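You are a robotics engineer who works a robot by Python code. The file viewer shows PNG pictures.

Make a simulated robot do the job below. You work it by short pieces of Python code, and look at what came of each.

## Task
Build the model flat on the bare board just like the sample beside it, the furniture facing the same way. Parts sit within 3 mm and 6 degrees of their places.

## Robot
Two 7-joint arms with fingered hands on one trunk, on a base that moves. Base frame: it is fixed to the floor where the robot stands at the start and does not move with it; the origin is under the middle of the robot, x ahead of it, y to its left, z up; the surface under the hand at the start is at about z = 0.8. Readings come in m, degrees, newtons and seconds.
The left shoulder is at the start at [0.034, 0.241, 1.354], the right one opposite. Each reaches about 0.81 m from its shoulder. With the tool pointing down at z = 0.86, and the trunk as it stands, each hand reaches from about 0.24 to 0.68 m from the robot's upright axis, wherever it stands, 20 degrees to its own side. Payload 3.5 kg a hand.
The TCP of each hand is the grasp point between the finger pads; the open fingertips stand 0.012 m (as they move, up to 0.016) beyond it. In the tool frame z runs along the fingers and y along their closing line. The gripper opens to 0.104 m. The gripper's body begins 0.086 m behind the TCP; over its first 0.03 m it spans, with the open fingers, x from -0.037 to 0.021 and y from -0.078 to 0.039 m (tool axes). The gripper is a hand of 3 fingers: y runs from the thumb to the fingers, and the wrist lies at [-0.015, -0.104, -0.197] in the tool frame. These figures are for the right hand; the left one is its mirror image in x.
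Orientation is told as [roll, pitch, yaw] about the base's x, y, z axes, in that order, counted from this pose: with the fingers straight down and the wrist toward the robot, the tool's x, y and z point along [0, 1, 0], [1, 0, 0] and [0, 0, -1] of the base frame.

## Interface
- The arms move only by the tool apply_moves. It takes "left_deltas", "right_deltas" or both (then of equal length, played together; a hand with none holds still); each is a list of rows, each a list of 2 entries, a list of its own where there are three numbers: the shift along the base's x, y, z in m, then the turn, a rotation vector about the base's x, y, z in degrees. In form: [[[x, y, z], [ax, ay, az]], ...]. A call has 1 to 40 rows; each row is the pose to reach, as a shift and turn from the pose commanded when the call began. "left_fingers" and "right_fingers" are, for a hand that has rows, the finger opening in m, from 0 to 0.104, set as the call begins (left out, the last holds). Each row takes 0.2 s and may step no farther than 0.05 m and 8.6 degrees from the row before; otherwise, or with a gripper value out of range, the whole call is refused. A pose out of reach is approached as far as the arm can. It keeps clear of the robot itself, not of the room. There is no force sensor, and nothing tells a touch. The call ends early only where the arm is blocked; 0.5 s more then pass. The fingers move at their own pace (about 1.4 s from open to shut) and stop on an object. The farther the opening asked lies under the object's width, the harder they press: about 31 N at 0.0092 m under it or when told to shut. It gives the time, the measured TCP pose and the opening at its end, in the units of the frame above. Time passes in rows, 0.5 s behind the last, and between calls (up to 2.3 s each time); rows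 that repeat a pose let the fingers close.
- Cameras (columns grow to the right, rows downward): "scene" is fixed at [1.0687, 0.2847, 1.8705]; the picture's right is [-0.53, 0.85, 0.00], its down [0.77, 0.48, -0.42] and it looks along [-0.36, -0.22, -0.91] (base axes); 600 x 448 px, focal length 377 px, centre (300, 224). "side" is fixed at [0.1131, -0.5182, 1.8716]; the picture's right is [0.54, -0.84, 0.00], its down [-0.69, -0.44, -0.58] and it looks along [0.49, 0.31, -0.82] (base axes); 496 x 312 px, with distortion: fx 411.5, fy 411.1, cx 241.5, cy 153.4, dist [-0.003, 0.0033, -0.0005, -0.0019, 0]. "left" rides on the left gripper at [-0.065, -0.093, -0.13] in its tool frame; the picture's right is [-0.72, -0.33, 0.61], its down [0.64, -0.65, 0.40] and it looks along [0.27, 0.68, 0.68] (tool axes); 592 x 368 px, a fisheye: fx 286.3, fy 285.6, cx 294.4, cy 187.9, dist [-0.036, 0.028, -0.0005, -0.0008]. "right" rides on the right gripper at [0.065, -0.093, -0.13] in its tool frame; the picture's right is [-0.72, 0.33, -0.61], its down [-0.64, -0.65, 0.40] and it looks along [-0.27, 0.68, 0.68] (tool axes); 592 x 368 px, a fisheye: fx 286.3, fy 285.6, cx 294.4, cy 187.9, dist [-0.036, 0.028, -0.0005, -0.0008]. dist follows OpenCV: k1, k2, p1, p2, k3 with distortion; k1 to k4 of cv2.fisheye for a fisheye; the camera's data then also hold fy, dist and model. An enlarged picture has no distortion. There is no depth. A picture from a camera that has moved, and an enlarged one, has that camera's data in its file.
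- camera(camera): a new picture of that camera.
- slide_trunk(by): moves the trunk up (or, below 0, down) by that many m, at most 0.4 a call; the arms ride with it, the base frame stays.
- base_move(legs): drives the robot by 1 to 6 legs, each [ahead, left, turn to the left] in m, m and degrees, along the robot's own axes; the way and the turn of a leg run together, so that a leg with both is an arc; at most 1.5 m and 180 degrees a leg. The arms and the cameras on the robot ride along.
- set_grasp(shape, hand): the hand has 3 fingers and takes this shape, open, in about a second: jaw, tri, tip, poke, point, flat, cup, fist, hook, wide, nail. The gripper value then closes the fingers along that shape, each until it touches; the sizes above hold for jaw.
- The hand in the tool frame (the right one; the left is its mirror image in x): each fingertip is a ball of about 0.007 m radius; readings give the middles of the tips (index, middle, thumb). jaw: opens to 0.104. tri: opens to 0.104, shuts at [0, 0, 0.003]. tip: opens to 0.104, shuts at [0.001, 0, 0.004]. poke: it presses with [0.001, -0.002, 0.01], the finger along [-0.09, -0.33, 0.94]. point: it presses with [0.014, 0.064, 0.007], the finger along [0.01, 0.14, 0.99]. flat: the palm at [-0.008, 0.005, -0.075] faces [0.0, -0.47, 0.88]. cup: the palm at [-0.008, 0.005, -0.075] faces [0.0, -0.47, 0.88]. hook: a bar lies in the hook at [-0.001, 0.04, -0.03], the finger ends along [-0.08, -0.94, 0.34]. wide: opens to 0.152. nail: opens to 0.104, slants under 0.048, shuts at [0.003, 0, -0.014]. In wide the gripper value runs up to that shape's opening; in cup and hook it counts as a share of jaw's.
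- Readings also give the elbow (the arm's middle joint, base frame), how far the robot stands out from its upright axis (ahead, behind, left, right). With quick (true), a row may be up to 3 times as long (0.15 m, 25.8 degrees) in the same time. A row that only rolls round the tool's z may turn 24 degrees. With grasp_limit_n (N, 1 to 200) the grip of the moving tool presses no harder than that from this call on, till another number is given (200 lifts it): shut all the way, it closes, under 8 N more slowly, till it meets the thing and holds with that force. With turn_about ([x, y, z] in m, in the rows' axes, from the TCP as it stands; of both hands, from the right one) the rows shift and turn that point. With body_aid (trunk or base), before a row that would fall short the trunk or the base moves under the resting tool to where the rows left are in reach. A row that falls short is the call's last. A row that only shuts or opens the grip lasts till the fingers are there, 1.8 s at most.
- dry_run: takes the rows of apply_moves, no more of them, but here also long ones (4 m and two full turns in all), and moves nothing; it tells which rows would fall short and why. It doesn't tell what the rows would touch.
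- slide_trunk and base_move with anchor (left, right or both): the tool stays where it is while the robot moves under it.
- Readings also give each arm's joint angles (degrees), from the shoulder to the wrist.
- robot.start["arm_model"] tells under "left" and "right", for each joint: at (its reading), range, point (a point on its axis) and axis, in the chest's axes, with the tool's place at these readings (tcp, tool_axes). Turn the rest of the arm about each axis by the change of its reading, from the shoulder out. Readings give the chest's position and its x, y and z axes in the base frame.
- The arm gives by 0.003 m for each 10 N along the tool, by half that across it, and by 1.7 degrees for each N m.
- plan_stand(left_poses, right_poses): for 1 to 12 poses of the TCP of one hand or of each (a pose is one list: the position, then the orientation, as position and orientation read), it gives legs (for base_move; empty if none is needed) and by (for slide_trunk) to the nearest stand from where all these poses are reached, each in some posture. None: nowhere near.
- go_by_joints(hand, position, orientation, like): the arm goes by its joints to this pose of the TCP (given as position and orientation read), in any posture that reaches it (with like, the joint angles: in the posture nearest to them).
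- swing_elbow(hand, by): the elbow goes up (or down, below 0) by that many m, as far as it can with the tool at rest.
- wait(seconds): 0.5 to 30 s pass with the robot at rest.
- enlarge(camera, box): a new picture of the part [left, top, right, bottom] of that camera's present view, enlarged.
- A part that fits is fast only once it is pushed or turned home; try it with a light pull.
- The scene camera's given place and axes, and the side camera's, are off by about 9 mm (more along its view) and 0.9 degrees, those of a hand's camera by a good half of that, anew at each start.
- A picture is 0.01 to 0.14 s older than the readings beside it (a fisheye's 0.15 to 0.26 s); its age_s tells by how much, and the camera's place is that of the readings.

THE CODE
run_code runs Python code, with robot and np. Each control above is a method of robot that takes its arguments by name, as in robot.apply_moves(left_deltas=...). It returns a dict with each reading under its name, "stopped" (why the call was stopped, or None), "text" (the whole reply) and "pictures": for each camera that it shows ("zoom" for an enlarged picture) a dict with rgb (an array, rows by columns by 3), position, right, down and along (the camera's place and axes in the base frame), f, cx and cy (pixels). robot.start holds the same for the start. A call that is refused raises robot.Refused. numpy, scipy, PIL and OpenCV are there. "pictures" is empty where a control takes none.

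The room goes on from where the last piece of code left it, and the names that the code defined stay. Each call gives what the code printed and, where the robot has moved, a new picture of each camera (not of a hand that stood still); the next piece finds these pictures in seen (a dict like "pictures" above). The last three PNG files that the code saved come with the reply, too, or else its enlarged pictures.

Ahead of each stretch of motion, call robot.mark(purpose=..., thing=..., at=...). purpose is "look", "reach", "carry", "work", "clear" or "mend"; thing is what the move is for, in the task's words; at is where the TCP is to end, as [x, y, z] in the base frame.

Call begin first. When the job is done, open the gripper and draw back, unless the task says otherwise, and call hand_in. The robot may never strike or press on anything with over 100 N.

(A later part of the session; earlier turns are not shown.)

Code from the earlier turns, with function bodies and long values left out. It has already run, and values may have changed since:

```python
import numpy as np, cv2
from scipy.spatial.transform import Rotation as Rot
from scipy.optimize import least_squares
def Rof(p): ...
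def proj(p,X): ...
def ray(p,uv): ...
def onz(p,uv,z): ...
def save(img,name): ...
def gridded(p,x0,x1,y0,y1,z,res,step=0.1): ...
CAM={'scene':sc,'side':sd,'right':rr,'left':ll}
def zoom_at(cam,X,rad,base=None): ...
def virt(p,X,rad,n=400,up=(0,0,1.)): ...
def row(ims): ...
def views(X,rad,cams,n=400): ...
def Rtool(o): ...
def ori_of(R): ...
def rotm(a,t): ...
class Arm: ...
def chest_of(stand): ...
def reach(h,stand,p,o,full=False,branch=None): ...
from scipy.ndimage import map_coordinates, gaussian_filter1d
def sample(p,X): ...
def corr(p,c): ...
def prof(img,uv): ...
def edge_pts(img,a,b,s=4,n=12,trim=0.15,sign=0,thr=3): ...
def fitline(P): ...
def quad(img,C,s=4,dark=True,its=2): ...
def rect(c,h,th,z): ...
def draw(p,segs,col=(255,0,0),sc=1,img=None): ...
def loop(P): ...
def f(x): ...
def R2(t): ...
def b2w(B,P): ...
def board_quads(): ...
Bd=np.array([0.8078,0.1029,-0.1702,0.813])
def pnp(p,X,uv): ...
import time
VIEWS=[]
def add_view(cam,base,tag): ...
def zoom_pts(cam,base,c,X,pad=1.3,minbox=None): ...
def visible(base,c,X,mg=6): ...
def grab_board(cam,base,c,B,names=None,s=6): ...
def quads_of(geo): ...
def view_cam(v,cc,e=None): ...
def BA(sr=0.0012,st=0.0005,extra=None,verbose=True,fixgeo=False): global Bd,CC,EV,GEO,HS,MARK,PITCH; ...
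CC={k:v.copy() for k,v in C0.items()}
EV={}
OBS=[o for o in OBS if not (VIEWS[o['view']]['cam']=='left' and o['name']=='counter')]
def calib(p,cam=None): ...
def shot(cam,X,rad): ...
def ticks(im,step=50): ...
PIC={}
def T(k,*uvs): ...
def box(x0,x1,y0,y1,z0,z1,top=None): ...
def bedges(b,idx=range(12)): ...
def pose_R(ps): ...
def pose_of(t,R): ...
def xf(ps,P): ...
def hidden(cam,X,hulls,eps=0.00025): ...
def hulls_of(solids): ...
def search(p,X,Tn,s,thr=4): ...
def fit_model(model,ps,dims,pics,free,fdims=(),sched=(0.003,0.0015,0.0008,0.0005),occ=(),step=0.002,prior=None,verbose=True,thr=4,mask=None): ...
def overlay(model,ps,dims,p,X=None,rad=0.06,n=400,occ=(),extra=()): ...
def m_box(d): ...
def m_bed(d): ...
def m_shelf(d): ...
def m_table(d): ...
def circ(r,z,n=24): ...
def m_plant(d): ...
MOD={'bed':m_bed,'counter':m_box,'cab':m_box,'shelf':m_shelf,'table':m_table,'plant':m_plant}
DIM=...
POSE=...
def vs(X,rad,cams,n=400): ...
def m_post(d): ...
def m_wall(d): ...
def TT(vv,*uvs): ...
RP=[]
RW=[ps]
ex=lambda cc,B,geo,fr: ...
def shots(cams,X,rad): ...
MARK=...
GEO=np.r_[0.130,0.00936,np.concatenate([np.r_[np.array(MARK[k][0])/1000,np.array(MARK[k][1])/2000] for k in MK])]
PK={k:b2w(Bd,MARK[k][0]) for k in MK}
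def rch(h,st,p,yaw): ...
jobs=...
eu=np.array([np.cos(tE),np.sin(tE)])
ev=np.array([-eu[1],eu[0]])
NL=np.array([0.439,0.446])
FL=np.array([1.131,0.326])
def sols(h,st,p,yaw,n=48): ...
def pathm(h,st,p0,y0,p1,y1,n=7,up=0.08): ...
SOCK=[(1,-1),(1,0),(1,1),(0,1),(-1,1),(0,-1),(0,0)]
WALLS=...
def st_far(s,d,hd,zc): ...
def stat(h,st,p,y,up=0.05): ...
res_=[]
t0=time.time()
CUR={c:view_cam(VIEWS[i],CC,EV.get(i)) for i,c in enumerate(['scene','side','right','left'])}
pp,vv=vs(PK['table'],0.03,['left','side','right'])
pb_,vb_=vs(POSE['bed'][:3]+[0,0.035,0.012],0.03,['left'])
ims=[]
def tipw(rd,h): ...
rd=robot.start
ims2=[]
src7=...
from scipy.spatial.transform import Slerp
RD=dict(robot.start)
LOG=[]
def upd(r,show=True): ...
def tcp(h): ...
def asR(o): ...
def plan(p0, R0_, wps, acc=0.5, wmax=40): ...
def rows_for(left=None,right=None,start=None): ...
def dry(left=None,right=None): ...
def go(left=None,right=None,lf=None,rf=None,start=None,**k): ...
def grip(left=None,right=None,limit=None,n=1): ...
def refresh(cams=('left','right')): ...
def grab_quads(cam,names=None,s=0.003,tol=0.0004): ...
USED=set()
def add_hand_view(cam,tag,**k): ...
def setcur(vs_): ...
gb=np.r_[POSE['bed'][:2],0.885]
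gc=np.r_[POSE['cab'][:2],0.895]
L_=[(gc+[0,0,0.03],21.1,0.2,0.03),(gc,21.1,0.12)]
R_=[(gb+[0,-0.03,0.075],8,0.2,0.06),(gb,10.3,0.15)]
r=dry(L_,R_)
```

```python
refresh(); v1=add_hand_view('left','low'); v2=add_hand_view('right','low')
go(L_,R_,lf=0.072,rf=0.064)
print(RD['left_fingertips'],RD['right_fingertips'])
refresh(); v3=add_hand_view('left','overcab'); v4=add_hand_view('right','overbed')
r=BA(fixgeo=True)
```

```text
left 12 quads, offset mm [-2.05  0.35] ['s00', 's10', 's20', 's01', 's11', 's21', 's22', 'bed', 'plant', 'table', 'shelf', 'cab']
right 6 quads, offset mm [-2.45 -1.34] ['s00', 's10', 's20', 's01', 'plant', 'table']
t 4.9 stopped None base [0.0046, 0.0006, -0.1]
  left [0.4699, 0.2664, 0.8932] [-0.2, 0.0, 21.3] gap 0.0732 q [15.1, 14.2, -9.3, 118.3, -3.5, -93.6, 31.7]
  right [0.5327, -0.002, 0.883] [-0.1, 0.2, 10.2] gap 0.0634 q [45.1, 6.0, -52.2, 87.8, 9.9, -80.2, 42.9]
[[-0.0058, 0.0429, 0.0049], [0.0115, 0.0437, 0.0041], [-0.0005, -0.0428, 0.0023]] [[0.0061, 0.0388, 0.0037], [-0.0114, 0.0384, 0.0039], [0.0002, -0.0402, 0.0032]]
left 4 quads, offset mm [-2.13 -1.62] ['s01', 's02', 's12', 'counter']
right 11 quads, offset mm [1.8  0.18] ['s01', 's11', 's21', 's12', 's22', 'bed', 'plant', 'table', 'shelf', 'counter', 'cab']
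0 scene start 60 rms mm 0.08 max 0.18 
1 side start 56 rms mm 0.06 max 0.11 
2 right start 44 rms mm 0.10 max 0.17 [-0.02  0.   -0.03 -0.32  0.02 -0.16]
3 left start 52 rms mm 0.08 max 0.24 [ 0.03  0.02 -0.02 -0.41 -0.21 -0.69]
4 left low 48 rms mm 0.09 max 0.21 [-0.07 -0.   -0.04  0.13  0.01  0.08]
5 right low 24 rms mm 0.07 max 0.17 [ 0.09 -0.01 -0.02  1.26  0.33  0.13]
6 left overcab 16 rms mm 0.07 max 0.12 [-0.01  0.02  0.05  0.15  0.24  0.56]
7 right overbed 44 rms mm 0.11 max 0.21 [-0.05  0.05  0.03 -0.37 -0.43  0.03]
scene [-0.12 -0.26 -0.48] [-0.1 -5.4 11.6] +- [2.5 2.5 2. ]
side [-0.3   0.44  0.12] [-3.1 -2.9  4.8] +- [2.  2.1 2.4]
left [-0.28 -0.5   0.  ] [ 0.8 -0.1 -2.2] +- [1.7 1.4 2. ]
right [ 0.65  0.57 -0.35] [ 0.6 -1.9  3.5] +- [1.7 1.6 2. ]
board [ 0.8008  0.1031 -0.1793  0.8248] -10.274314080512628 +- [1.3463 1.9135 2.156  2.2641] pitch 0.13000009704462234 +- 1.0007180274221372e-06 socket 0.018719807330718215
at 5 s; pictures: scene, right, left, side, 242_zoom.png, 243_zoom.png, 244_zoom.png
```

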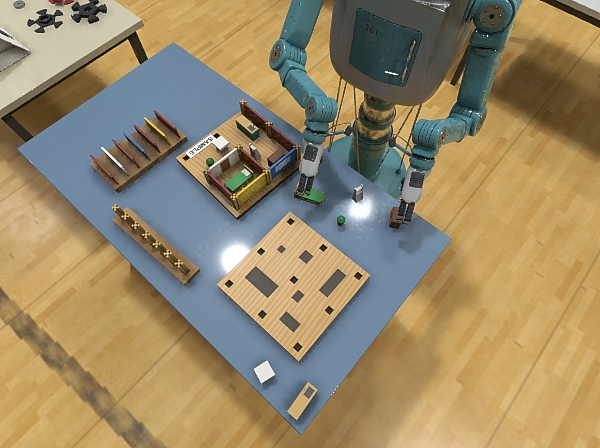

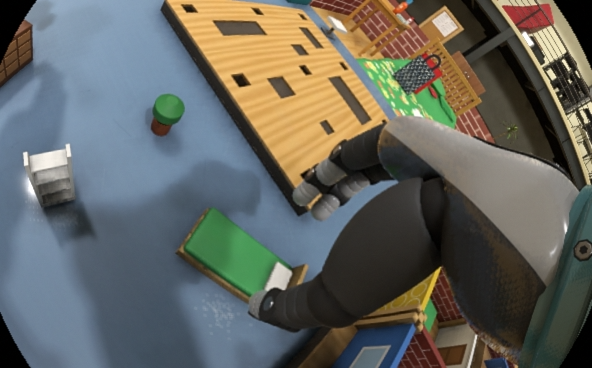

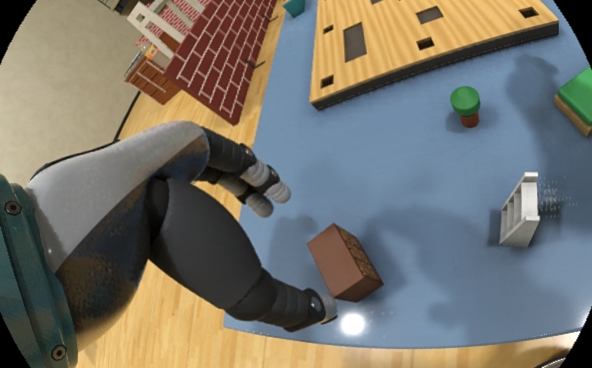

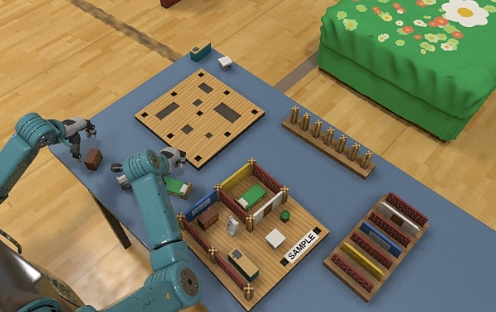

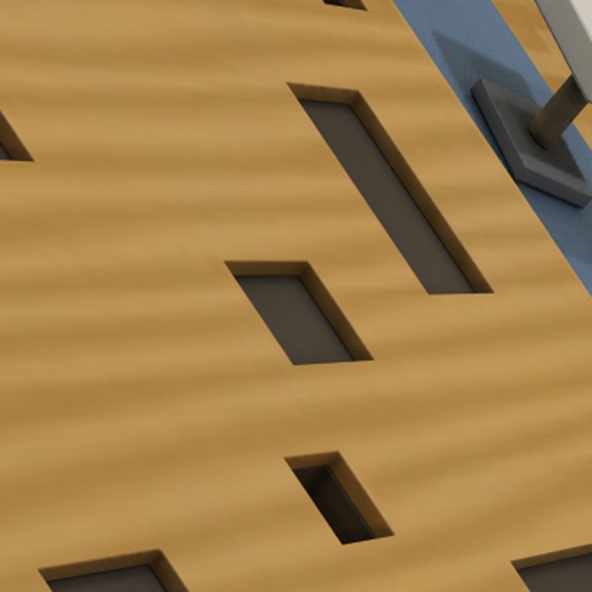

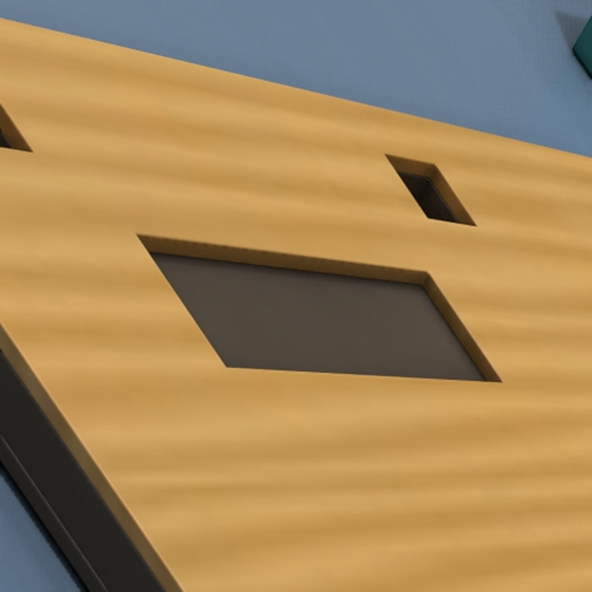

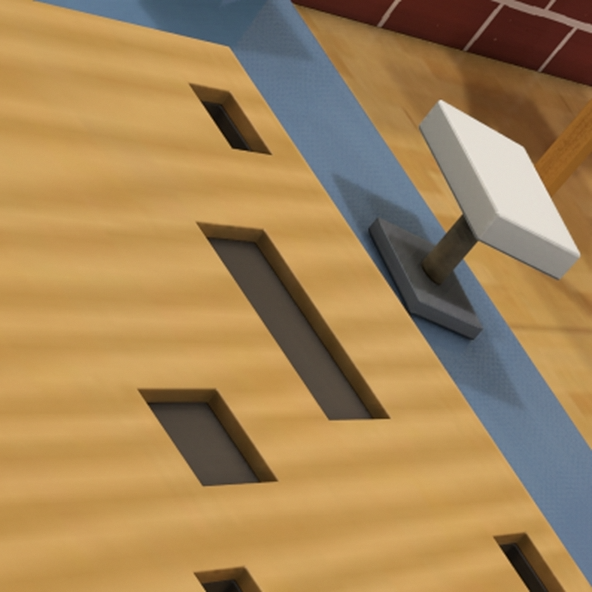

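```python
B_old=np.array([0.8002,0.1048,np.radians(-10.044),0.8255])
def w2b_pose(ps,B):
    Rz=rotm(np.array([0,0,1.]),B[2]); return pose_of(Rz.T@(ps[:3]-[B[0],B[1],B[3]]),Rz.T@pose_R(ps))
def b2w_pose(pb,B=None):
    B=Bd if B is None else B
    Rz=rotm(np.array([0,0,1.]),B[2]); return pose_of(Rz@pb[:3]+[B[0],B[1],B[3]],Rz@pose_R(pb))
PB={k:w2b_pose(POSE[k],B_old) for k in POSE}
setcur([v3,v4]); ims=[]
for k,h in (('bed','right'),('cab','left')):
    q=b2w_pose(PB[k]); print(k,q[:3],np.degrees(q[5]))
    pics=shots([h,'scene','side'],q[:3]+[0,0,0.015],0.06)
    q2,_=fit_model(MOD[k],q,DIM[k],pics[:1],[0,1,5],sched=(0.002,0.001,0.0005))
    ims+= [overlay(MOD[k],q2,DIM[k],p,rad=0.06) for p in pics[:2]]
    POSE[k]=q2
save(row(ims),'o1')
ims2=[]
for h in ('left','right'):
    tp=tipw(RD,h)
    for X,tt_ in ((tp[:2].mean(0),tp[:2]),(tp[2],tp[2:])):
        p=shot(h,X,0.03); v=virt(p,X,0.025); im=v['rgb'].copy()
        for x in tt_:
            u=proj(v,x); cv2.circle(im,tuple(u.astype(int)),int(0.007*v['f']/np.linalg.norm(x-v['position'])),(255,0,255),1)
        ims2.append(im)
ims3=[]
for cam,h in (('scene','left'),('scene','right'),('side','left'),('right','left')):
    tp=tipw(RD,h); X=tp.mean(0)+[0,0,0.01]
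    try:
        p=shot(cam,X,0.07); v=virt(p,X,0.06,400); im=v['rgb'].copy()
        for x in tp:
            u=proj(v,x); cv2.circle(im,tuple(u.astype(int)),int(0.007*v['f']/np.linalg.norm(x-v['position'])),(255,0,255),1)
    except Exception as e: im=np.zeros((400,400,3),np.uint8)
    ims3.append(im)
save(np.concatenate([row(ims2),row(ims3)]),'o2')
```

```text
bed [ 0.533  -0.0027  0.8032] -79.91718228209258
pose [ 0.5332 -0.0028  0.8032] [  0.     0.   -80.39] {} | ['right 116/202 0.10'] sd [0.08 0.07 0.16]
cab [0.4716 0.2672 0.804 ] 20.846298258751954
pose [0.4714 0.267  0.804 ] [ 0.    0.   21.14] {} | ['left 153/174 0.06'] sd [0.06 0.06 0.15]
at 5 s; pictures: o1.png, o2.png
```

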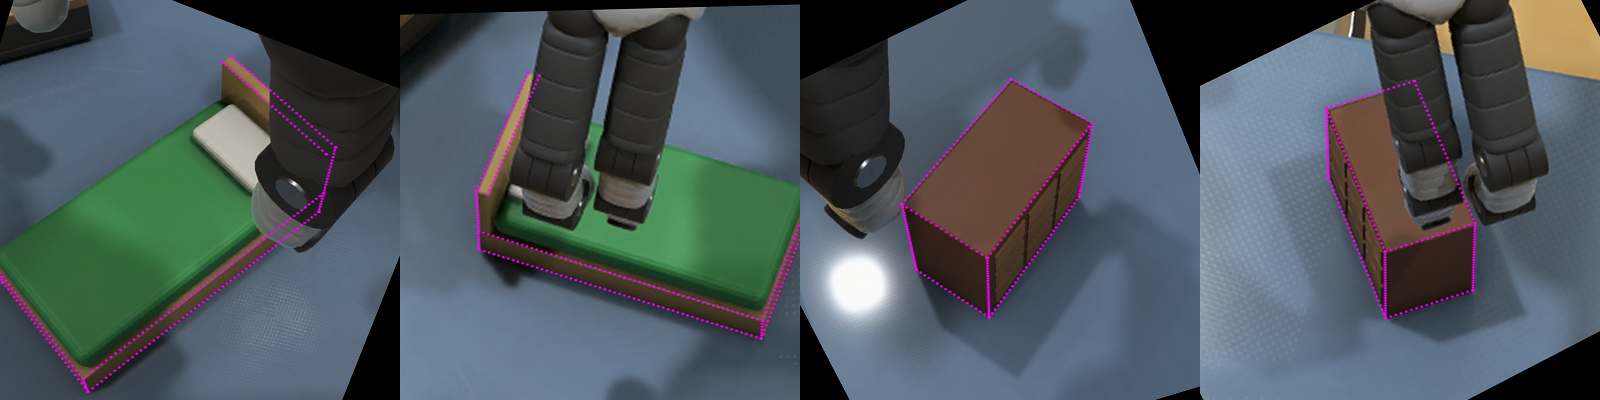

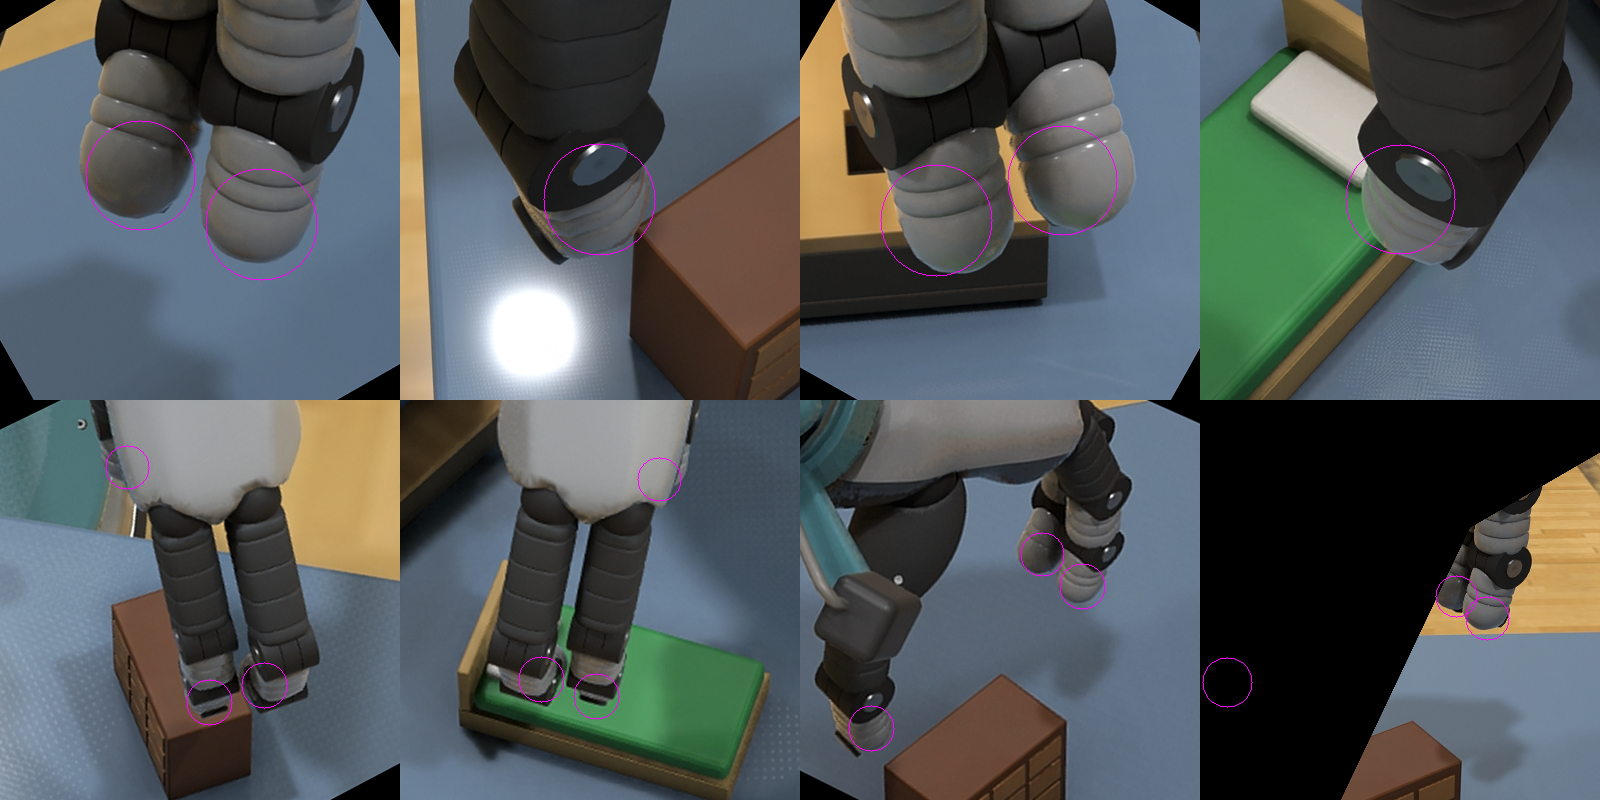

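```python
def xhat(y): return np.array([-np.sin(np.radians(y)),np.cos(np.radians(y)),0])
def yhat(y): return np.array([np.cos(np.radians(y)),np.sin(np.radians(y)),0])
def tcp_true(h,v):
    p,R=tcp(h)
    if v is None: return p,R
    e=EV[v]; return p+e[3:],Rot.from_rotvec(e[:3]).as_matrix()@R
gc=np.r_[POSE['cab'][:2],0.836]-0.002*xhat(21); gb=np.r_[POSE['bed'][:2],0.8172]-0.002*xhat(10)
robot.mark(purpose='reach',thing='bed and chest of drawers',at=gb.tolist())
go([(gc,21.0,0.08)],[(gb,10.0,0.08)],start={'left':tcp_true('left',v3),'right':tcp_true('right',v4)})
grip(left=0.0,right=0.0,limit=12)
print(RD['left_fingertips'],RD['right_fingertips'])
refresh()
ims=[]
for k,h in (('bed','right'),('cab','left')):
    pics=shots([h,'scene','side'],POSE[k][:3]+[0,0,0.015],0.065)
    ims.append(row([overlay(MOD[k],POSE[k],DIM[k],p,rad=0.06,n=500) for p in pics]))
save(np.concatenate(ims),'o1')
```

```text
t 6.5 stopped None base [0.0046, 0.0006, -0.1]
  left [0.4729, 0.266, 0.8355] [-0.1, 0.3, 20.8] gap 0.0732 q [10.9, 13.6, -10.3, 110.5, -5.3, -82.0, 33.5]
  right [0.5349, -0.0036, 0.8179] [0.1, -0.3, 10.2] gap 0.0634 q [41.0, 5.3, -53.8, 78.7, 6.0, -68.7, 44.0]
t 8.6 stopped None base [0.0046, 0.0006, -0.1]
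  left [0.4728, 0.2661, 0.8358] [-0.1, 0.3, 20.8] gap 0.0456 q [10.9, 13.6, -10.3, 110.5, -5.3, -82.0, 33.5]
  right [0.5341, -0.0049, 0.8182] [0.1, -0.3, 10.2] gap 0.0373 q [41.1, 5.3, -53.7, 78.8, 6.0, -68.7, 44.0]
[[-0.0056, 0.028, 0.0044], [0.0107, 0.0284, 0.0046], [-0.0004, -0.0336, 0.0032]] [[0.0057, 0.0238, 0.004], [-0.0106, 0.0251, 0.0047], [-0.0005, -0.0283, 0.0023]]
at 9 s; pictures: scene, right, left, side, o1.png
```

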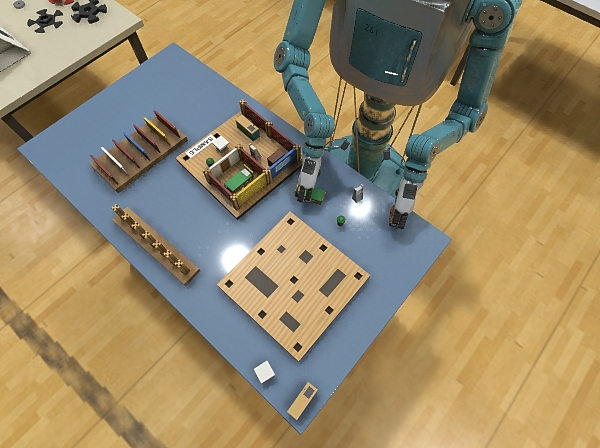

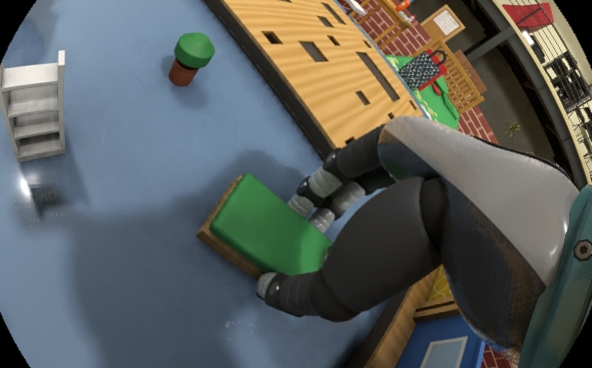

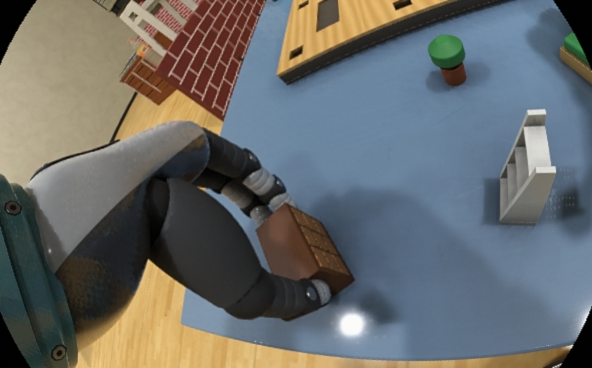

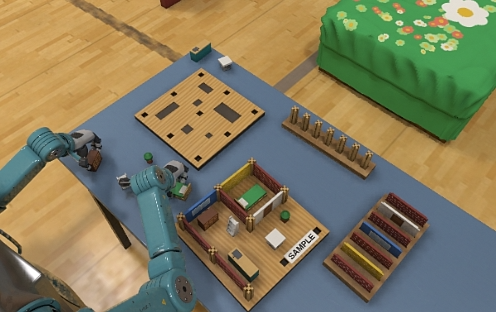

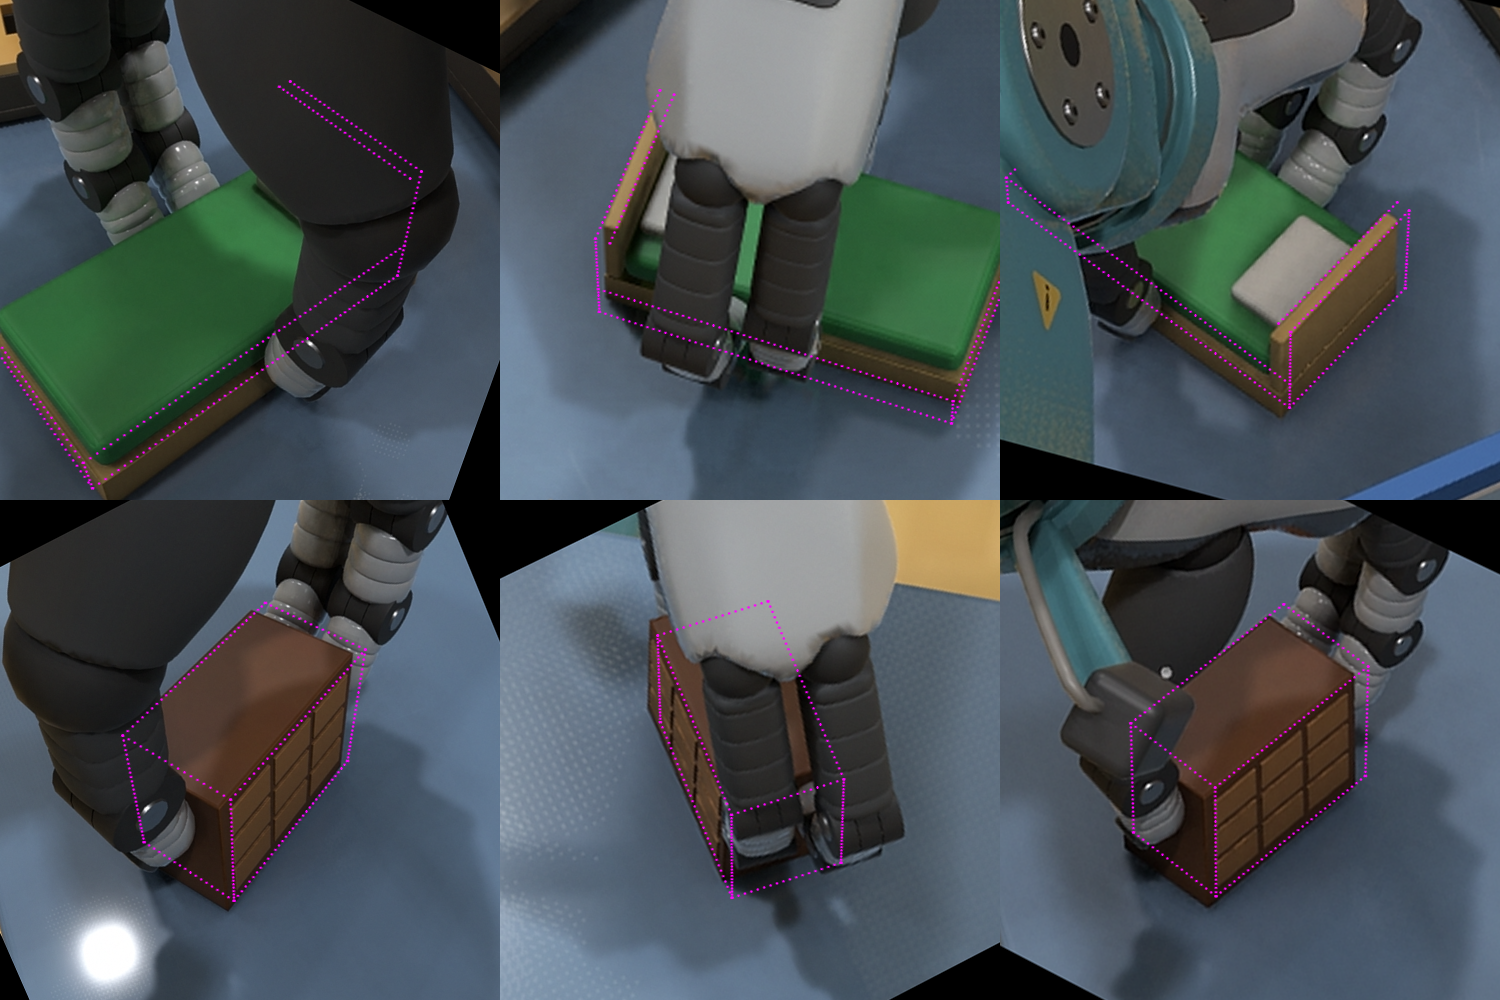

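```python
pl,_=tcp('left'); pr,_=tcp('right')
robot.mark(purpose='carry',thing='bed and chest of drawers',at=[0.50,-0.10,0.99])
L_=[(pl+[0,0,0.06],20.8,0.12,0.03),([0.50,0.25,0.97],10,0.2)]; R_=[(pr+[0,0,0.12],10.2,0.15,0.04),([0.50,-0.12,1.0],10,0.2)]
go(L_,R_)
print(RD['left_fingertips'],RD['right_fingertips'])
src8=r'''
_sph=np.array([[np.cos(a)*np.cos(b),np.sin(a)*np.cos(b),np.sin(b)] for b in np.radians([-90,-55,-20,20,55,90]) for a in np.arange(10)*np.pi/5])
def hand_solids(h,pose=None,tips=None):
    p,R=pose or tcp(h); T=np.array(tips or RD[h+'_fingertips']); s=1 if h=='right' else -1; out=[]
    def cap(*bs): out.append(np.concatenate([np.array(c)+r*_sph for c,r in bs])@R.T+p)
    for i,(bx,o) in enumerate(((0.009*s,0.0),(-0.016*s,0.004))):
        t=T[i]; k=np.clip((0.06-t[1])/0.05,0,1); d=t+[(bx-t[0])*0.3,0.002+0.009*k+o,-0.016]; m=np.array([bx*0.8+t[0]*0.2,t[1]*0.55+0.022+o*2,-0.042])
        cap((t,0.008),(d,0.0105)); cap((d,0.0105),(m,0.012)); cap((m,0.012),([bx,0.012,-0.08],0.012))
    t=T[2]; d=t+[0,-0.008*np.clip((0.06+t[1])/0.04,0,1),-0.017]; m=np.array([0,t[1]*0.35-0.027,-0.05])
    cap((t,0.008),(d,0.011)); cap((d,0.011),(m,0.013)); cap((m,0.013),([-0.003*s,-0.038,-0.078],0.021))
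    cap(([0.004*s,0.012,-0.088],0.016),([-0.014*s,0.012,-0.088],0.016),([-0.008*s,-0.05,-0.135],0.034),([-0.015*s,-0.104,-0.197],0.045))
    return out
def hand_occ(*hs): return hulls_of(sum([hand_solids(h) for h in hs],[]))
def score(model,ps,dims,pics,occ,step=0.003):
    solids,edges=model(dims); E=np.array(edges); hulls=hulls_of([xf(ps,b) for b in solids])+list(occ); X=[];Tn=[]
    for a,b in E:
        Lg=np.linalg.norm(b-a); n=max(1,int(Lg/step)); X+=list(a+((np.arange(n)+.5)/n)[:,None]*(b-a)); Tn+=[(b-a)/Lg]*n
    X=xf(ps,np.array(X)); Tn=np.array(Tn)@pose_R(ps).T; tot=0
    for p in pics:
        v=~hidden(p['position'],X,hulls)
        if v.sum()==0: continue
        uv,n,ok,pxm=search(p,X[v],Tn[v],0.0005); e=np.abs(((proj(p,X[v])-uv)*n).sum(1))/pxm*1000
        tot+=(ok*np.exp(-(e/0.25)**2)).sum()
    return tot
def fit_multi(model,ps,dims,pics,occ,free=range(6),spread=(0.003,0.003,0.002,0.04,0.04,0.04),n=12,step=0.002,seed=0):
    rng=np.random.default_rng(seed); best=[]; m=np.zeros(6); m[list(free)]=1
    for i in range(n):
        q=np.array(ps,float)+(rng.normal(size=6)*spread*m if i else 0)
        q,_=fit_model(model,q,dims,pics,free,sched=(0.003,0.002,0.001,0.0006),occ=occ,step=max(step,0.003),verbose=False,prior=np.array([.006,.006,.006,.1,.1,.1]))
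        best.append((score(model,q,dims,pics,occ),q))
    best.sort(key=lambda b:-b[0]); print('scores',[int(b[0]) for b in best])
    return fit_model(model,best[0][1],dims,pics,free,sched=(0.0006,0.0004),occ=occ,step=step)[0]
def in_tool(ps,pose):
    p,R=pose; return R.T@(ps[:3]-p),R.T@pose_R(ps)
def from_tool(rel,pose):
    p,R=pose; return pose_of(p+R@rel[0],R@rel[1])
'''
open('hand.py','w').write(src8); exec(src8)
refresh(); v5=add_hand_view('left','liftL'); v6=add_hand_view('right','liftR'); r=BA(fixgeo=True); setcur([v5,v6])
REL={}; ims=[]
for k,h,g,y,v in (('bed','right',gb,10,v6),('cab','left',gc,21,v5)):
    rel=in_tool(POSE[k],(g,asR(y))); rel=(rel[0]+[0,-0.003,0],rel[1]); q=from_tool(rel,tcp_true(h,v))
    pics=shots([h,'scene','side'],q[:3]+[0,0,0.015],0.065); occ=hand_occ(h)
    q=fit_multi(MOD[k],q,DIM[k],pics,occ); REL[k]=in_tool(q,tcp_true(h,v)); print(k,REL[k][0])
    ims.append(row([overlay(MOD[k],q,DIM[k],p,rad=0.06,n=500,occ=occ) for p in pics]))
save(np.concatenate(ims),'o1')
```

```text
t 11.1 stopped None base [0.0046, 0.0006, -0.1]
  left [0.4996, 0.2486, 0.9683] [0.3, 0.0, 10.0] gap 0.0455 q [28.1, 14.5, -9.2, 118.3, 5.6, -103.1, 21.7]
  right [0.4991, -0.1201, 1.0] [0.0, 0.0, 9.6] gap 0.0369 q [46.7, 22.6, -38.4, 115.7, 25.2, -99.7, 37.9]
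[[-0.0056, 0.028, 0.0044], [0.0107, 0.0284, 0.0046], [-0.0004, -0.0336, 0.0032]] [[0.0057, 0.0238, 0.004], [-0.0109, 0.0235, 0.0039], [-0.0005, -0.0283, 0.0023]]
left 13 quads, offset mm [1.31 0.16] ['s00', 's10', 's01', 's11', 's21', 's02', 's12', 's22', 'plant', 'table', 'shelf', 'counter', 'cab']
right too few quads
0 scene start 60 rms mm 0.08 max 0.18 
1 side start 56 rms mm 0.06 max 0.11 
2 right start 44 rms mm 0.10 max 0.17 [-0.02  0.   -0.04 -0.32  0.02 -0.16]
3 left start 52 rms mm 0.08 max 0.23 [ 0.01  0.01 -0.04 -0.27 -0.04 -0.65]
4 left low 48 rms mm 0.09 max 0.20 [-0.09 -0.01 -0.06  0.31  0.14  0.13]
5 right low 24 rms mm 0.07 max 0.17 [ 0.09 -0.01 -0.02  1.25  0.32  0.13]
6 left overcab 16 rms mm 0.07 max 0.12 [-0.02  0.    0.03  0.3   0.52  0.62]
7 right overbed 44 rms mm 0.11 max 0.21 [-0.05  0.05  0.03 -0.37 -0.4   0.03]
8 left liftL 52 rms mm 0.09 max 0.22 [ 0.05  0.03  0.06 -0.45 -0.63 -0.12]
scene [-0.12 -0.25 -0.47] [ 0.3 -5.6 11.4] +- [2.5 2.5 2. ]
side [-0.3   0.44  0.13] [-3.3 -3.   4.6] +- [2.  2.1 2.4]
left [-0.25 -0.47  0.  ] [ 0.8  0.1 -2.6] +- [1.7 1.4 2.1]
right [ 0.64  0.58 -0.34] [ 0.5 -2.   3.1] +- [1.7 1.6 2.1]
board [ 0.8006  0.1034 -0.1792  0.8251] -10.266028219465557 +- [1.3907 1.8797 2.0535 2.2624] pitch 0.13000019588447925 +- 1.0008966537677818e-06 socket 0.01871961346883272
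scores [142, 142, 142, 142, 126, 117, 95, 91, 82, 76, 74, 66]
pose [ 0.4944 -0.1184  0.9854] [  0.15   0.69 -80.65] {} | ['right 59/107 0.10', 'scene 108/116 0.05', 'side 101/137 0.17'] sd [0.12 0.09 0.09 0.18 0.34 0.09]
bed [ 0.0025 -0.0044  0.0146]
scores [101, 85, 79, 69, 66, 63, 62, 62, 62, 62, 62, 60]
pose [0.4971 0.2502 0.9377] [-1.62 -0.74 11.52] {} | ['left 83/120 0.04', 'scene 6/15 0.20', 'side 84/133 0.07'] sd [0.24 0.13 0.17 0.14 0.36 0.2 ]
cab [ 0.0024 -0.0016  0.0305]
at 11 s; pictures: scene, right, left, side, o1.png
```

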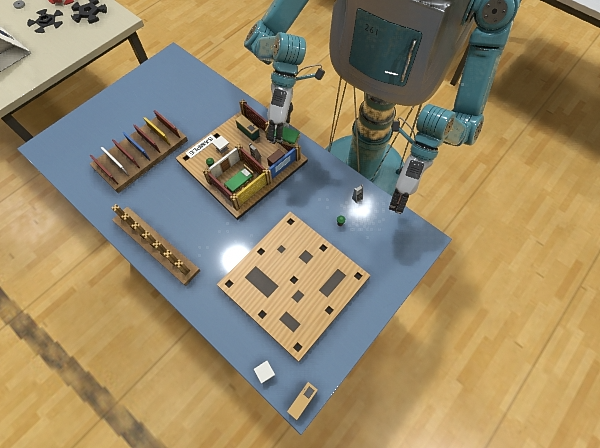

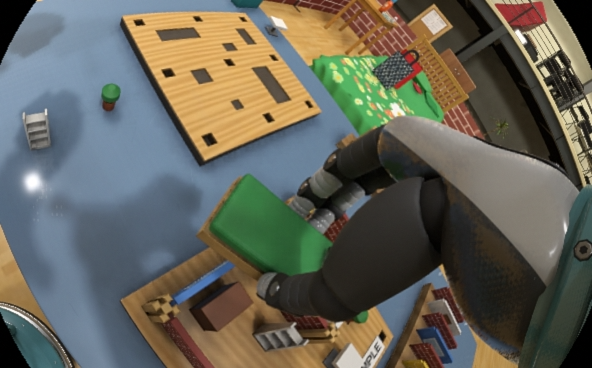

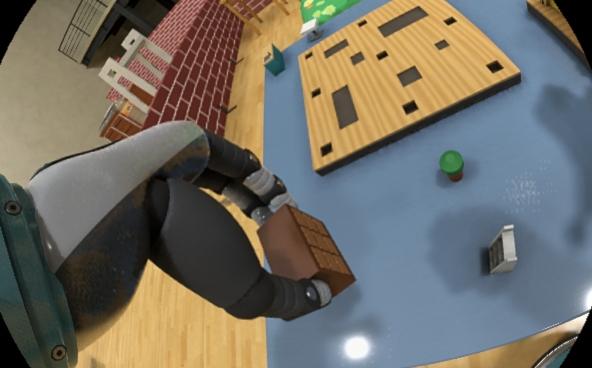

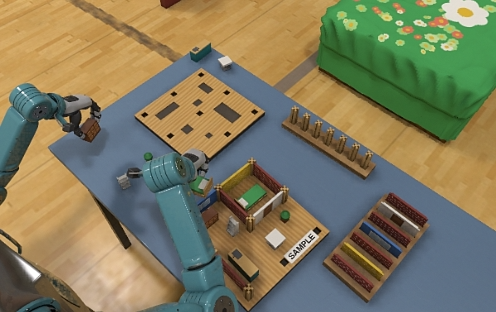

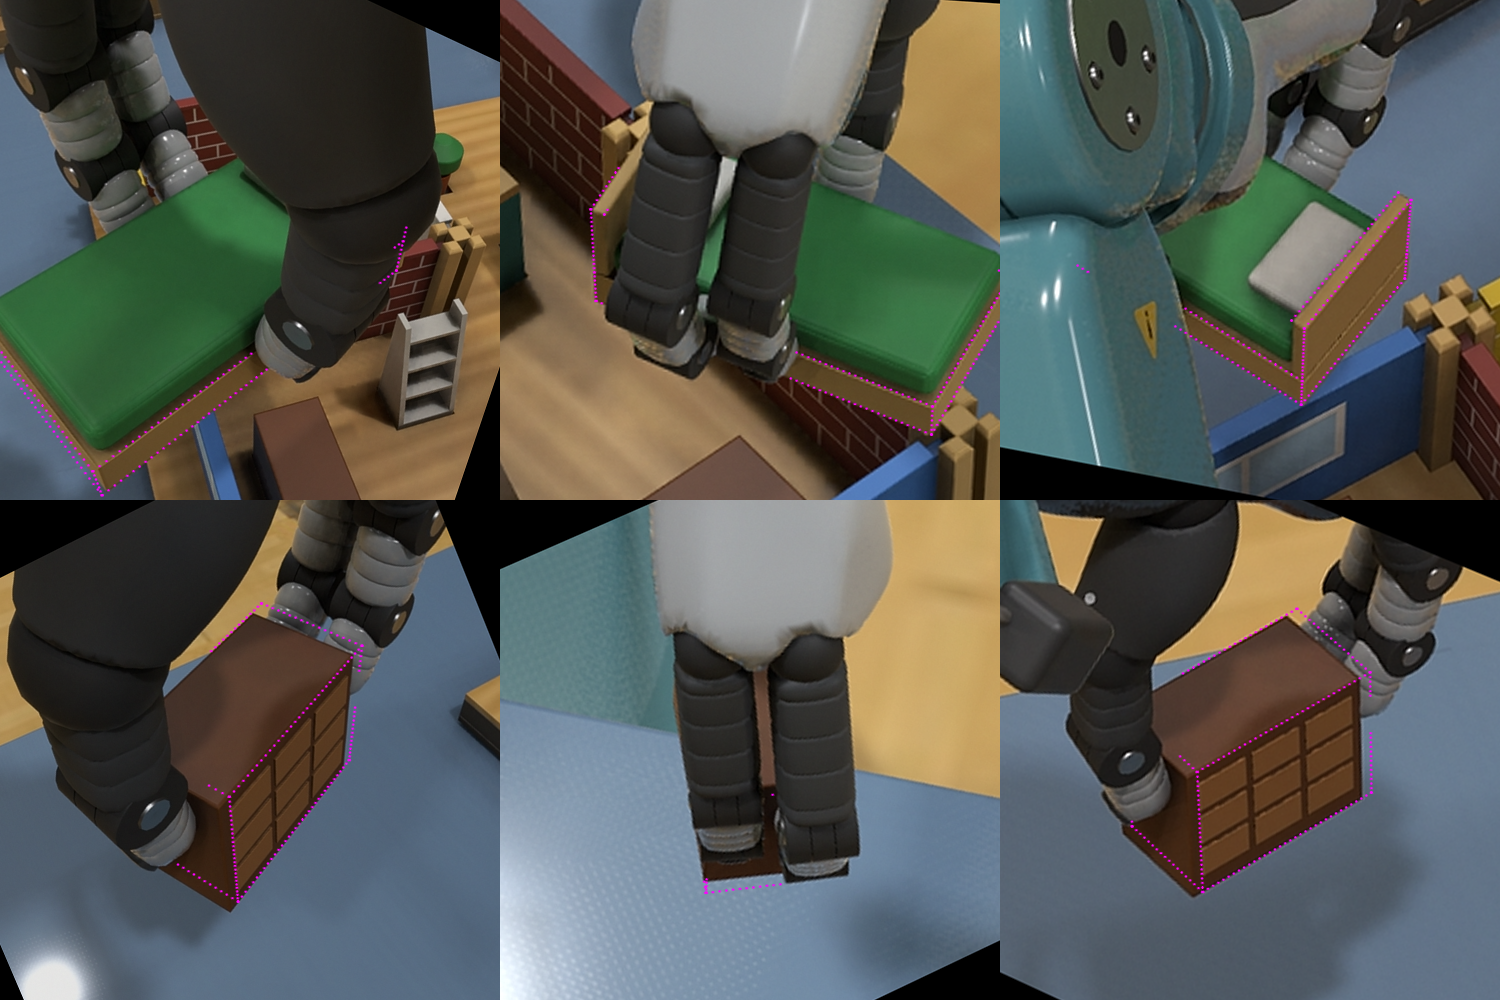

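```python
def fit_pts(ps,obs,free=range(6)):
    free=list(free); ps=np.array(ps,float)
    def f(x):
        q=ps.copy(); q[free]=x
        return np.concatenate([(proj(v,xf(q,np.array(P,float)))-np.array(uv)).ravel() for v,P,uv in obs]+[((q-ps)/np.array([.01,.01,.01,.2,.2,.2]))[free]])
    r=least_squares(f,ps[free]); q=ps.copy(); q[free]=r.x; print('pts',q[:3],np.degrees(q[3:]).round(1),'res',np.abs(r.fun).max().round(1)); return q
def vcam(model,ps,dims,p,rad,n): return virt(p,xf(ps,np.concatenate(model(dims)[0]).mean(0)),rad,n)
d=DIM['cab']; l,w,hh=d['l']/2,d['w']/2,d['h']
va_=[vcam(m_box,q,d,p,0.06,500) for p in pics]
q2=fit_pts(q,[(va_[0],[(l,w,hh),(l,-w,hh),(-l,-w,hh),(-l,-w,0)],[(253,113),(354,153),(222,305),(231,411)]),
 (va_[2],[(l,w,hh),(l,-w,hh),(-l,-w,hh),(-l,-w,0),(l,-w,0),(-l,w,0)],[(288,117),(359,180),(195,277),(193,396),(361,300),(123,333)])])
q2,_=fit_model(m_box,q2,d,pics,range(6),sched=(0.0006,0.0004),occ=occ)
REL['cab']=in_tool(q2,tcp_true('left',v5)); print(REL['cab'])
ims=[overlay(m_box,q2,d,p,rad=0.06,n=500,occ=occ) for p in pics]
p=shot('right',b2w(Bd,[0,0]),0.2); im=draw(p,sum([loop(b2w(Bd,x)) for x in quads_of(GEO).values()],[]))
save(row(ims),'o1'); save(im,'o2'); print({k:v for k,v in CAM['right'].items() if k!='rgb'})
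```

```text
pts [0.4944 0.2505 0.9361] [-1.8  0.5 12.4] res 3.6
pose [0.4939 0.2496 0.9377] [-1.7  -0.44 11.69] {} | ['left 90/127 0.06', 'scene 3/3 0.04', 'side 116/138 0.06'] sd [0.13 0.11 0.15 0.12 0.2  0.16]
(array([ 0.0023, -0.0049,  0.0305]), array([[ 0.0285,  0.9989,  0.0367],
       [ 0.9996, -0.0284, -0.0028],
       [-0.0017,  0.0367, -0.9993]]))
{'position': array([ 0.3967, -0.073 ,  1.1298]), 'right': array([ 0.4406, -0.6557,  0.6131]), 'down': array([-0.5371, -0.7398, -0.4052]), 'along': array([ 0.7193, -0.1508, -0.6781]), 'f': 286.3, 'cx': 294.4, 'cy': 187.9, 'fy': 285.6, 'dist': array([-0.036 ,  0.028 , -0.0005, -0.0008]), 'model': 'fisheye', 'age_s': 0.172}
at 11 s; pictures: o1.png, o2.png
```

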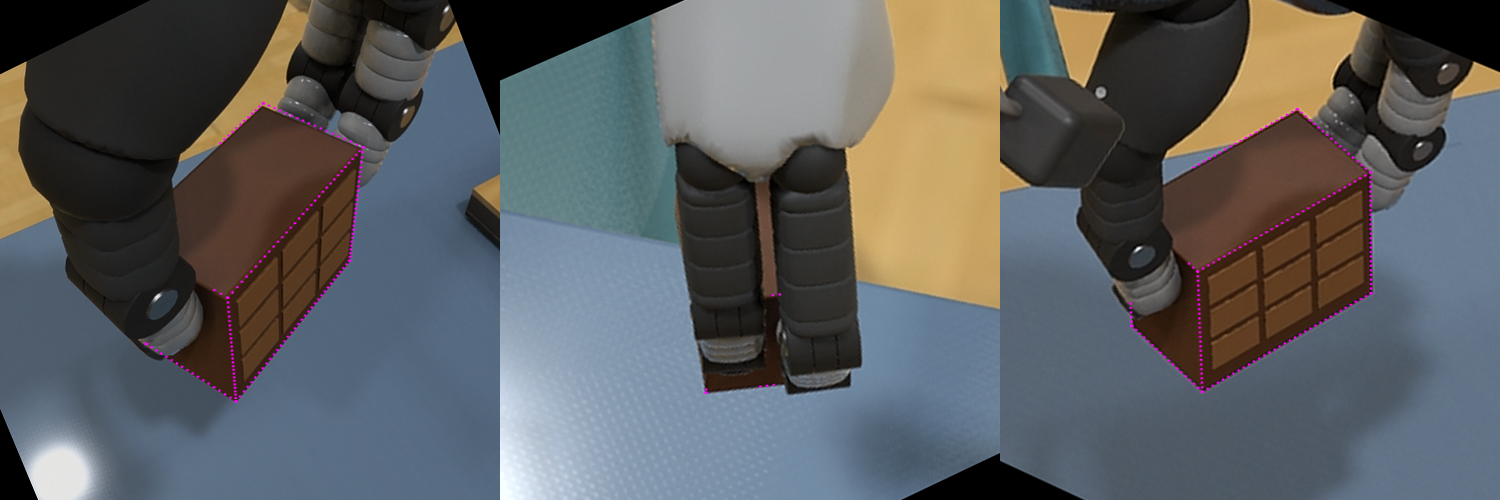

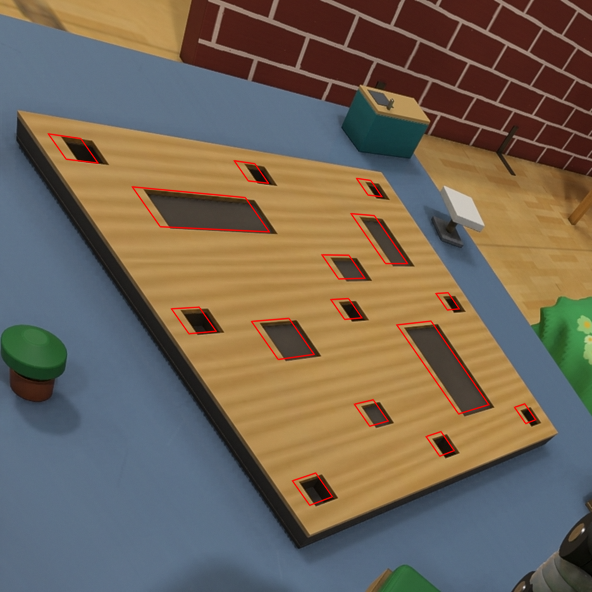

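```python
src9=r'''
def coarse(cam,rng=0.02):
    cur=dict(CAM[cam]); cur.update({k:CUR[cam][k] for k in('position','right','down','along')})
    Q=[b2w(Bd,q) for k,q in quads_of(GEO).items() if k not in USED]; Q=[X for X in Q if visible(cur,np.zeros(6),X)]
    if len(Q)<2: return
    Xa=np.concatenate(Q); p=calib(zoom_pts(cam,cur,np.zeros(6),Xa,pad=1.15)); g=cv2.GaussianBlur(p['rgb'].astype(np.float32).mean(2),(0,0),1.0)
    A=[];B=[]
    for X in Q:
        c=X.mean(0)
        for a,b in loop(X):
            m=(a+b)/2; n=(m-c)/np.linalg.norm(m-c)
            for t in (0.25,0.5,0.75): A.append(a+(b-a)*t+0.0015*n); B.append(a+(b-a)*t-0.0015*n)
    A=np.array(A);B=np.array(B)
    def sc(w):
        q=corr(p,np.r_[w,0,0,0]); ua=proj(q,A); ub=proj(q,B)
        f=lambda u: map_coordinates(g,[u[:,1]-.5,u[:,0]-.5],order=1,mode='nearest')
        return np.clip(f(ua)-f(ub),-30,60).sum()
    d=(Xa.mean(0)-p['position'])@Rof(p).T; d/=np.linalg.norm(d); e1=np.cross(d,[0,1,0]); e1/=np.linalg.norm(e1); e2=np.cross(d,e1)
    gr=np.arange(-rng,rng+1e-9,0.001); best=max(((sc(a*e1+b*e2)*(1-0.1*(a*a+b*b)/rng**2),a,b) for a in gr for b in gr))
    w=best[1]*e1+best[2]*e2; CUR[cam]=corr(CUR[cam],np.r_[w,0,0,0]); return np.degrees(w)
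def add_hand_view(cam,tag,**k):
    w=coarse(cam); o=grab_quads(cam,**k)
    if len(o)<2: print(cam,'too few quads'); refresh((cam,)); return None
    v=add_view(cam,CAM[cam],tag); VIEWS[v]['tcp']=tcp(cam)[0]; VIEWS[v]['rd']=dict(RD)
    for n,x in o.items(): OBS.append(dict(view=v,name=n,d=x[0]))
    return v
'''
open('coarse.py','w').write(src9); exec(src9)
refresh(('right',)); v6=add_hand_view('right','liftR'); r=BA(fixgeo=True,sr=0.002); setcur([v5,v6])
k,h='bed','right'
q=from_tool(REL[k],tcp_true(h,v6)); pics=shots([h,'scene','side'],q[:3]+[0,0,0.015],0.065); occ=hand_occ(h)
q=fit_multi(MOD[k],q,DIM[k],pics,occ,n=6); REL[k]=in_tool(q,tcp_true(h,v6)); print(k,REL[k])
save(row([overlay(MOD[k],q,DIM[k],p,rad=0.06,n=500,occ=occ) for p in pics]),'o1')
for v in VIEWS[2:]:
    if 'rd' in v:
        h=v['cam']; R=Rtool(v['rd'][h+'_orientation']); print(h,v['tag'],(R.T@(v['p']['position']-v['rd'][h+'_position'])*1000).round(1),(R.T@v['p']['along']).round(4))
```

```text
right 15 quads, offset mm [-0.04 -0.16] ['s00', 's10', 's20', 's01', 's11', 's21', 's02', 's12', 's22', 'bed', 'plant', 'table', 'shelf', 'counter', 'cab']
0 scene start 60 rms mm 0.08 max 0.18 
1 side start 56 rms mm 0.06 max 0.11 
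2 right start 44 rms mm 0.10 max 0.17 [-0.   -0.02 -0.13 -0.25 -0.11  0.04]
3 left start 52 rms mm 0.08 max 0.23 [ 0.    0.02 -0.04 -0.24  0.01 -0.63]
4 left low 48 rms mm 0.09 max 0.21 [-0.1   0.   -0.07  0.32  0.19  0.12]
5 right low 24 rms mm 0.07 max 0.17 [ 0.12 -0.03 -0.11  1.29  0.04  0.25]
6 left overcab 16 rms mm 0.07 max 0.12 [-0.04  0.01  0.03  0.33  0.4   0.61]
7 right overbed 44 rms mm 0.11 max 0.21 [-0.04  0.04 -0.06 -0.37 -0.78  0.28]
8 left liftL 52 rms mm 0.09 max 0.22 [ 0.04  0.04  0.06 -0.47 -0.65 -0.11]
9 right liftR 60 rms mm 0.08 max 0.19 [-0.07  0.11  0.52 -0.13  0.8  -0.65]
scene [-0.11 -0.24 -0.44] [ 0.6 -4.9 11.2] +- [2.5 2.4 2.1]
side [-0.3   0.46  0.16] [-2.9 -3.6  5.1] +- [1.9 2.1 2.4]
left [-0.23 -0.44  0.02] [ 0.6 -0.2 -2.1] +- [1.7 1.4 2. ]
right [ 0.58  0.63 -0.24] [ 0.2 -2.6  3.7] +- [1.6 1.6 2. ]
board [ 0.8012  0.1039 -0.1786  0.825 ] -10.231991602319253 +- [1.3595 1.854  2.0288 2.2618] pitch 0.13000031322093727 +- 1.0014451117694777e-06 socket 0.01871941438069995
scores [150, 150, 150, 150, 90, 80]
pose [ 0.495  -0.1184  0.9849] [ -0.25   0.53 -80.21] {} | ['right 46/104 0.05', 'scene 109/116 0.04', 'side 106/137 0.10'] sd [0.1  0.06 0.07 0.13 0.3  0.09]
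bed (array([ 0.0016, -0.0037,  0.0145]), array([[-1.    , -0.0058,  0.0017],
       [-0.0058,  1.    ,  0.0077],
       [-0.0018,  0.0077, -1.    ]]))
left low [ -66.9  -92.7 -128.7] [0.2715 0.6834 0.6778]
right low [  63.   -94.8 -129.8] [-0.2691  0.6828  0.6792]
left overcab [ -65.2  -92.7 -129.3] [0.2688 0.6826 0.6796]
right overbed [  63.8  -94.8 -130. ] [-0.2678  0.6851  0.6775]
left liftL [ -63.7  -93.  -129.9] [0.2691 0.6841 0.6779]
right liftR [  63.5  -93.1 -129.8] [-0.2686  0.6841  0.6781]
at 11 s; pictures: o1.png
```

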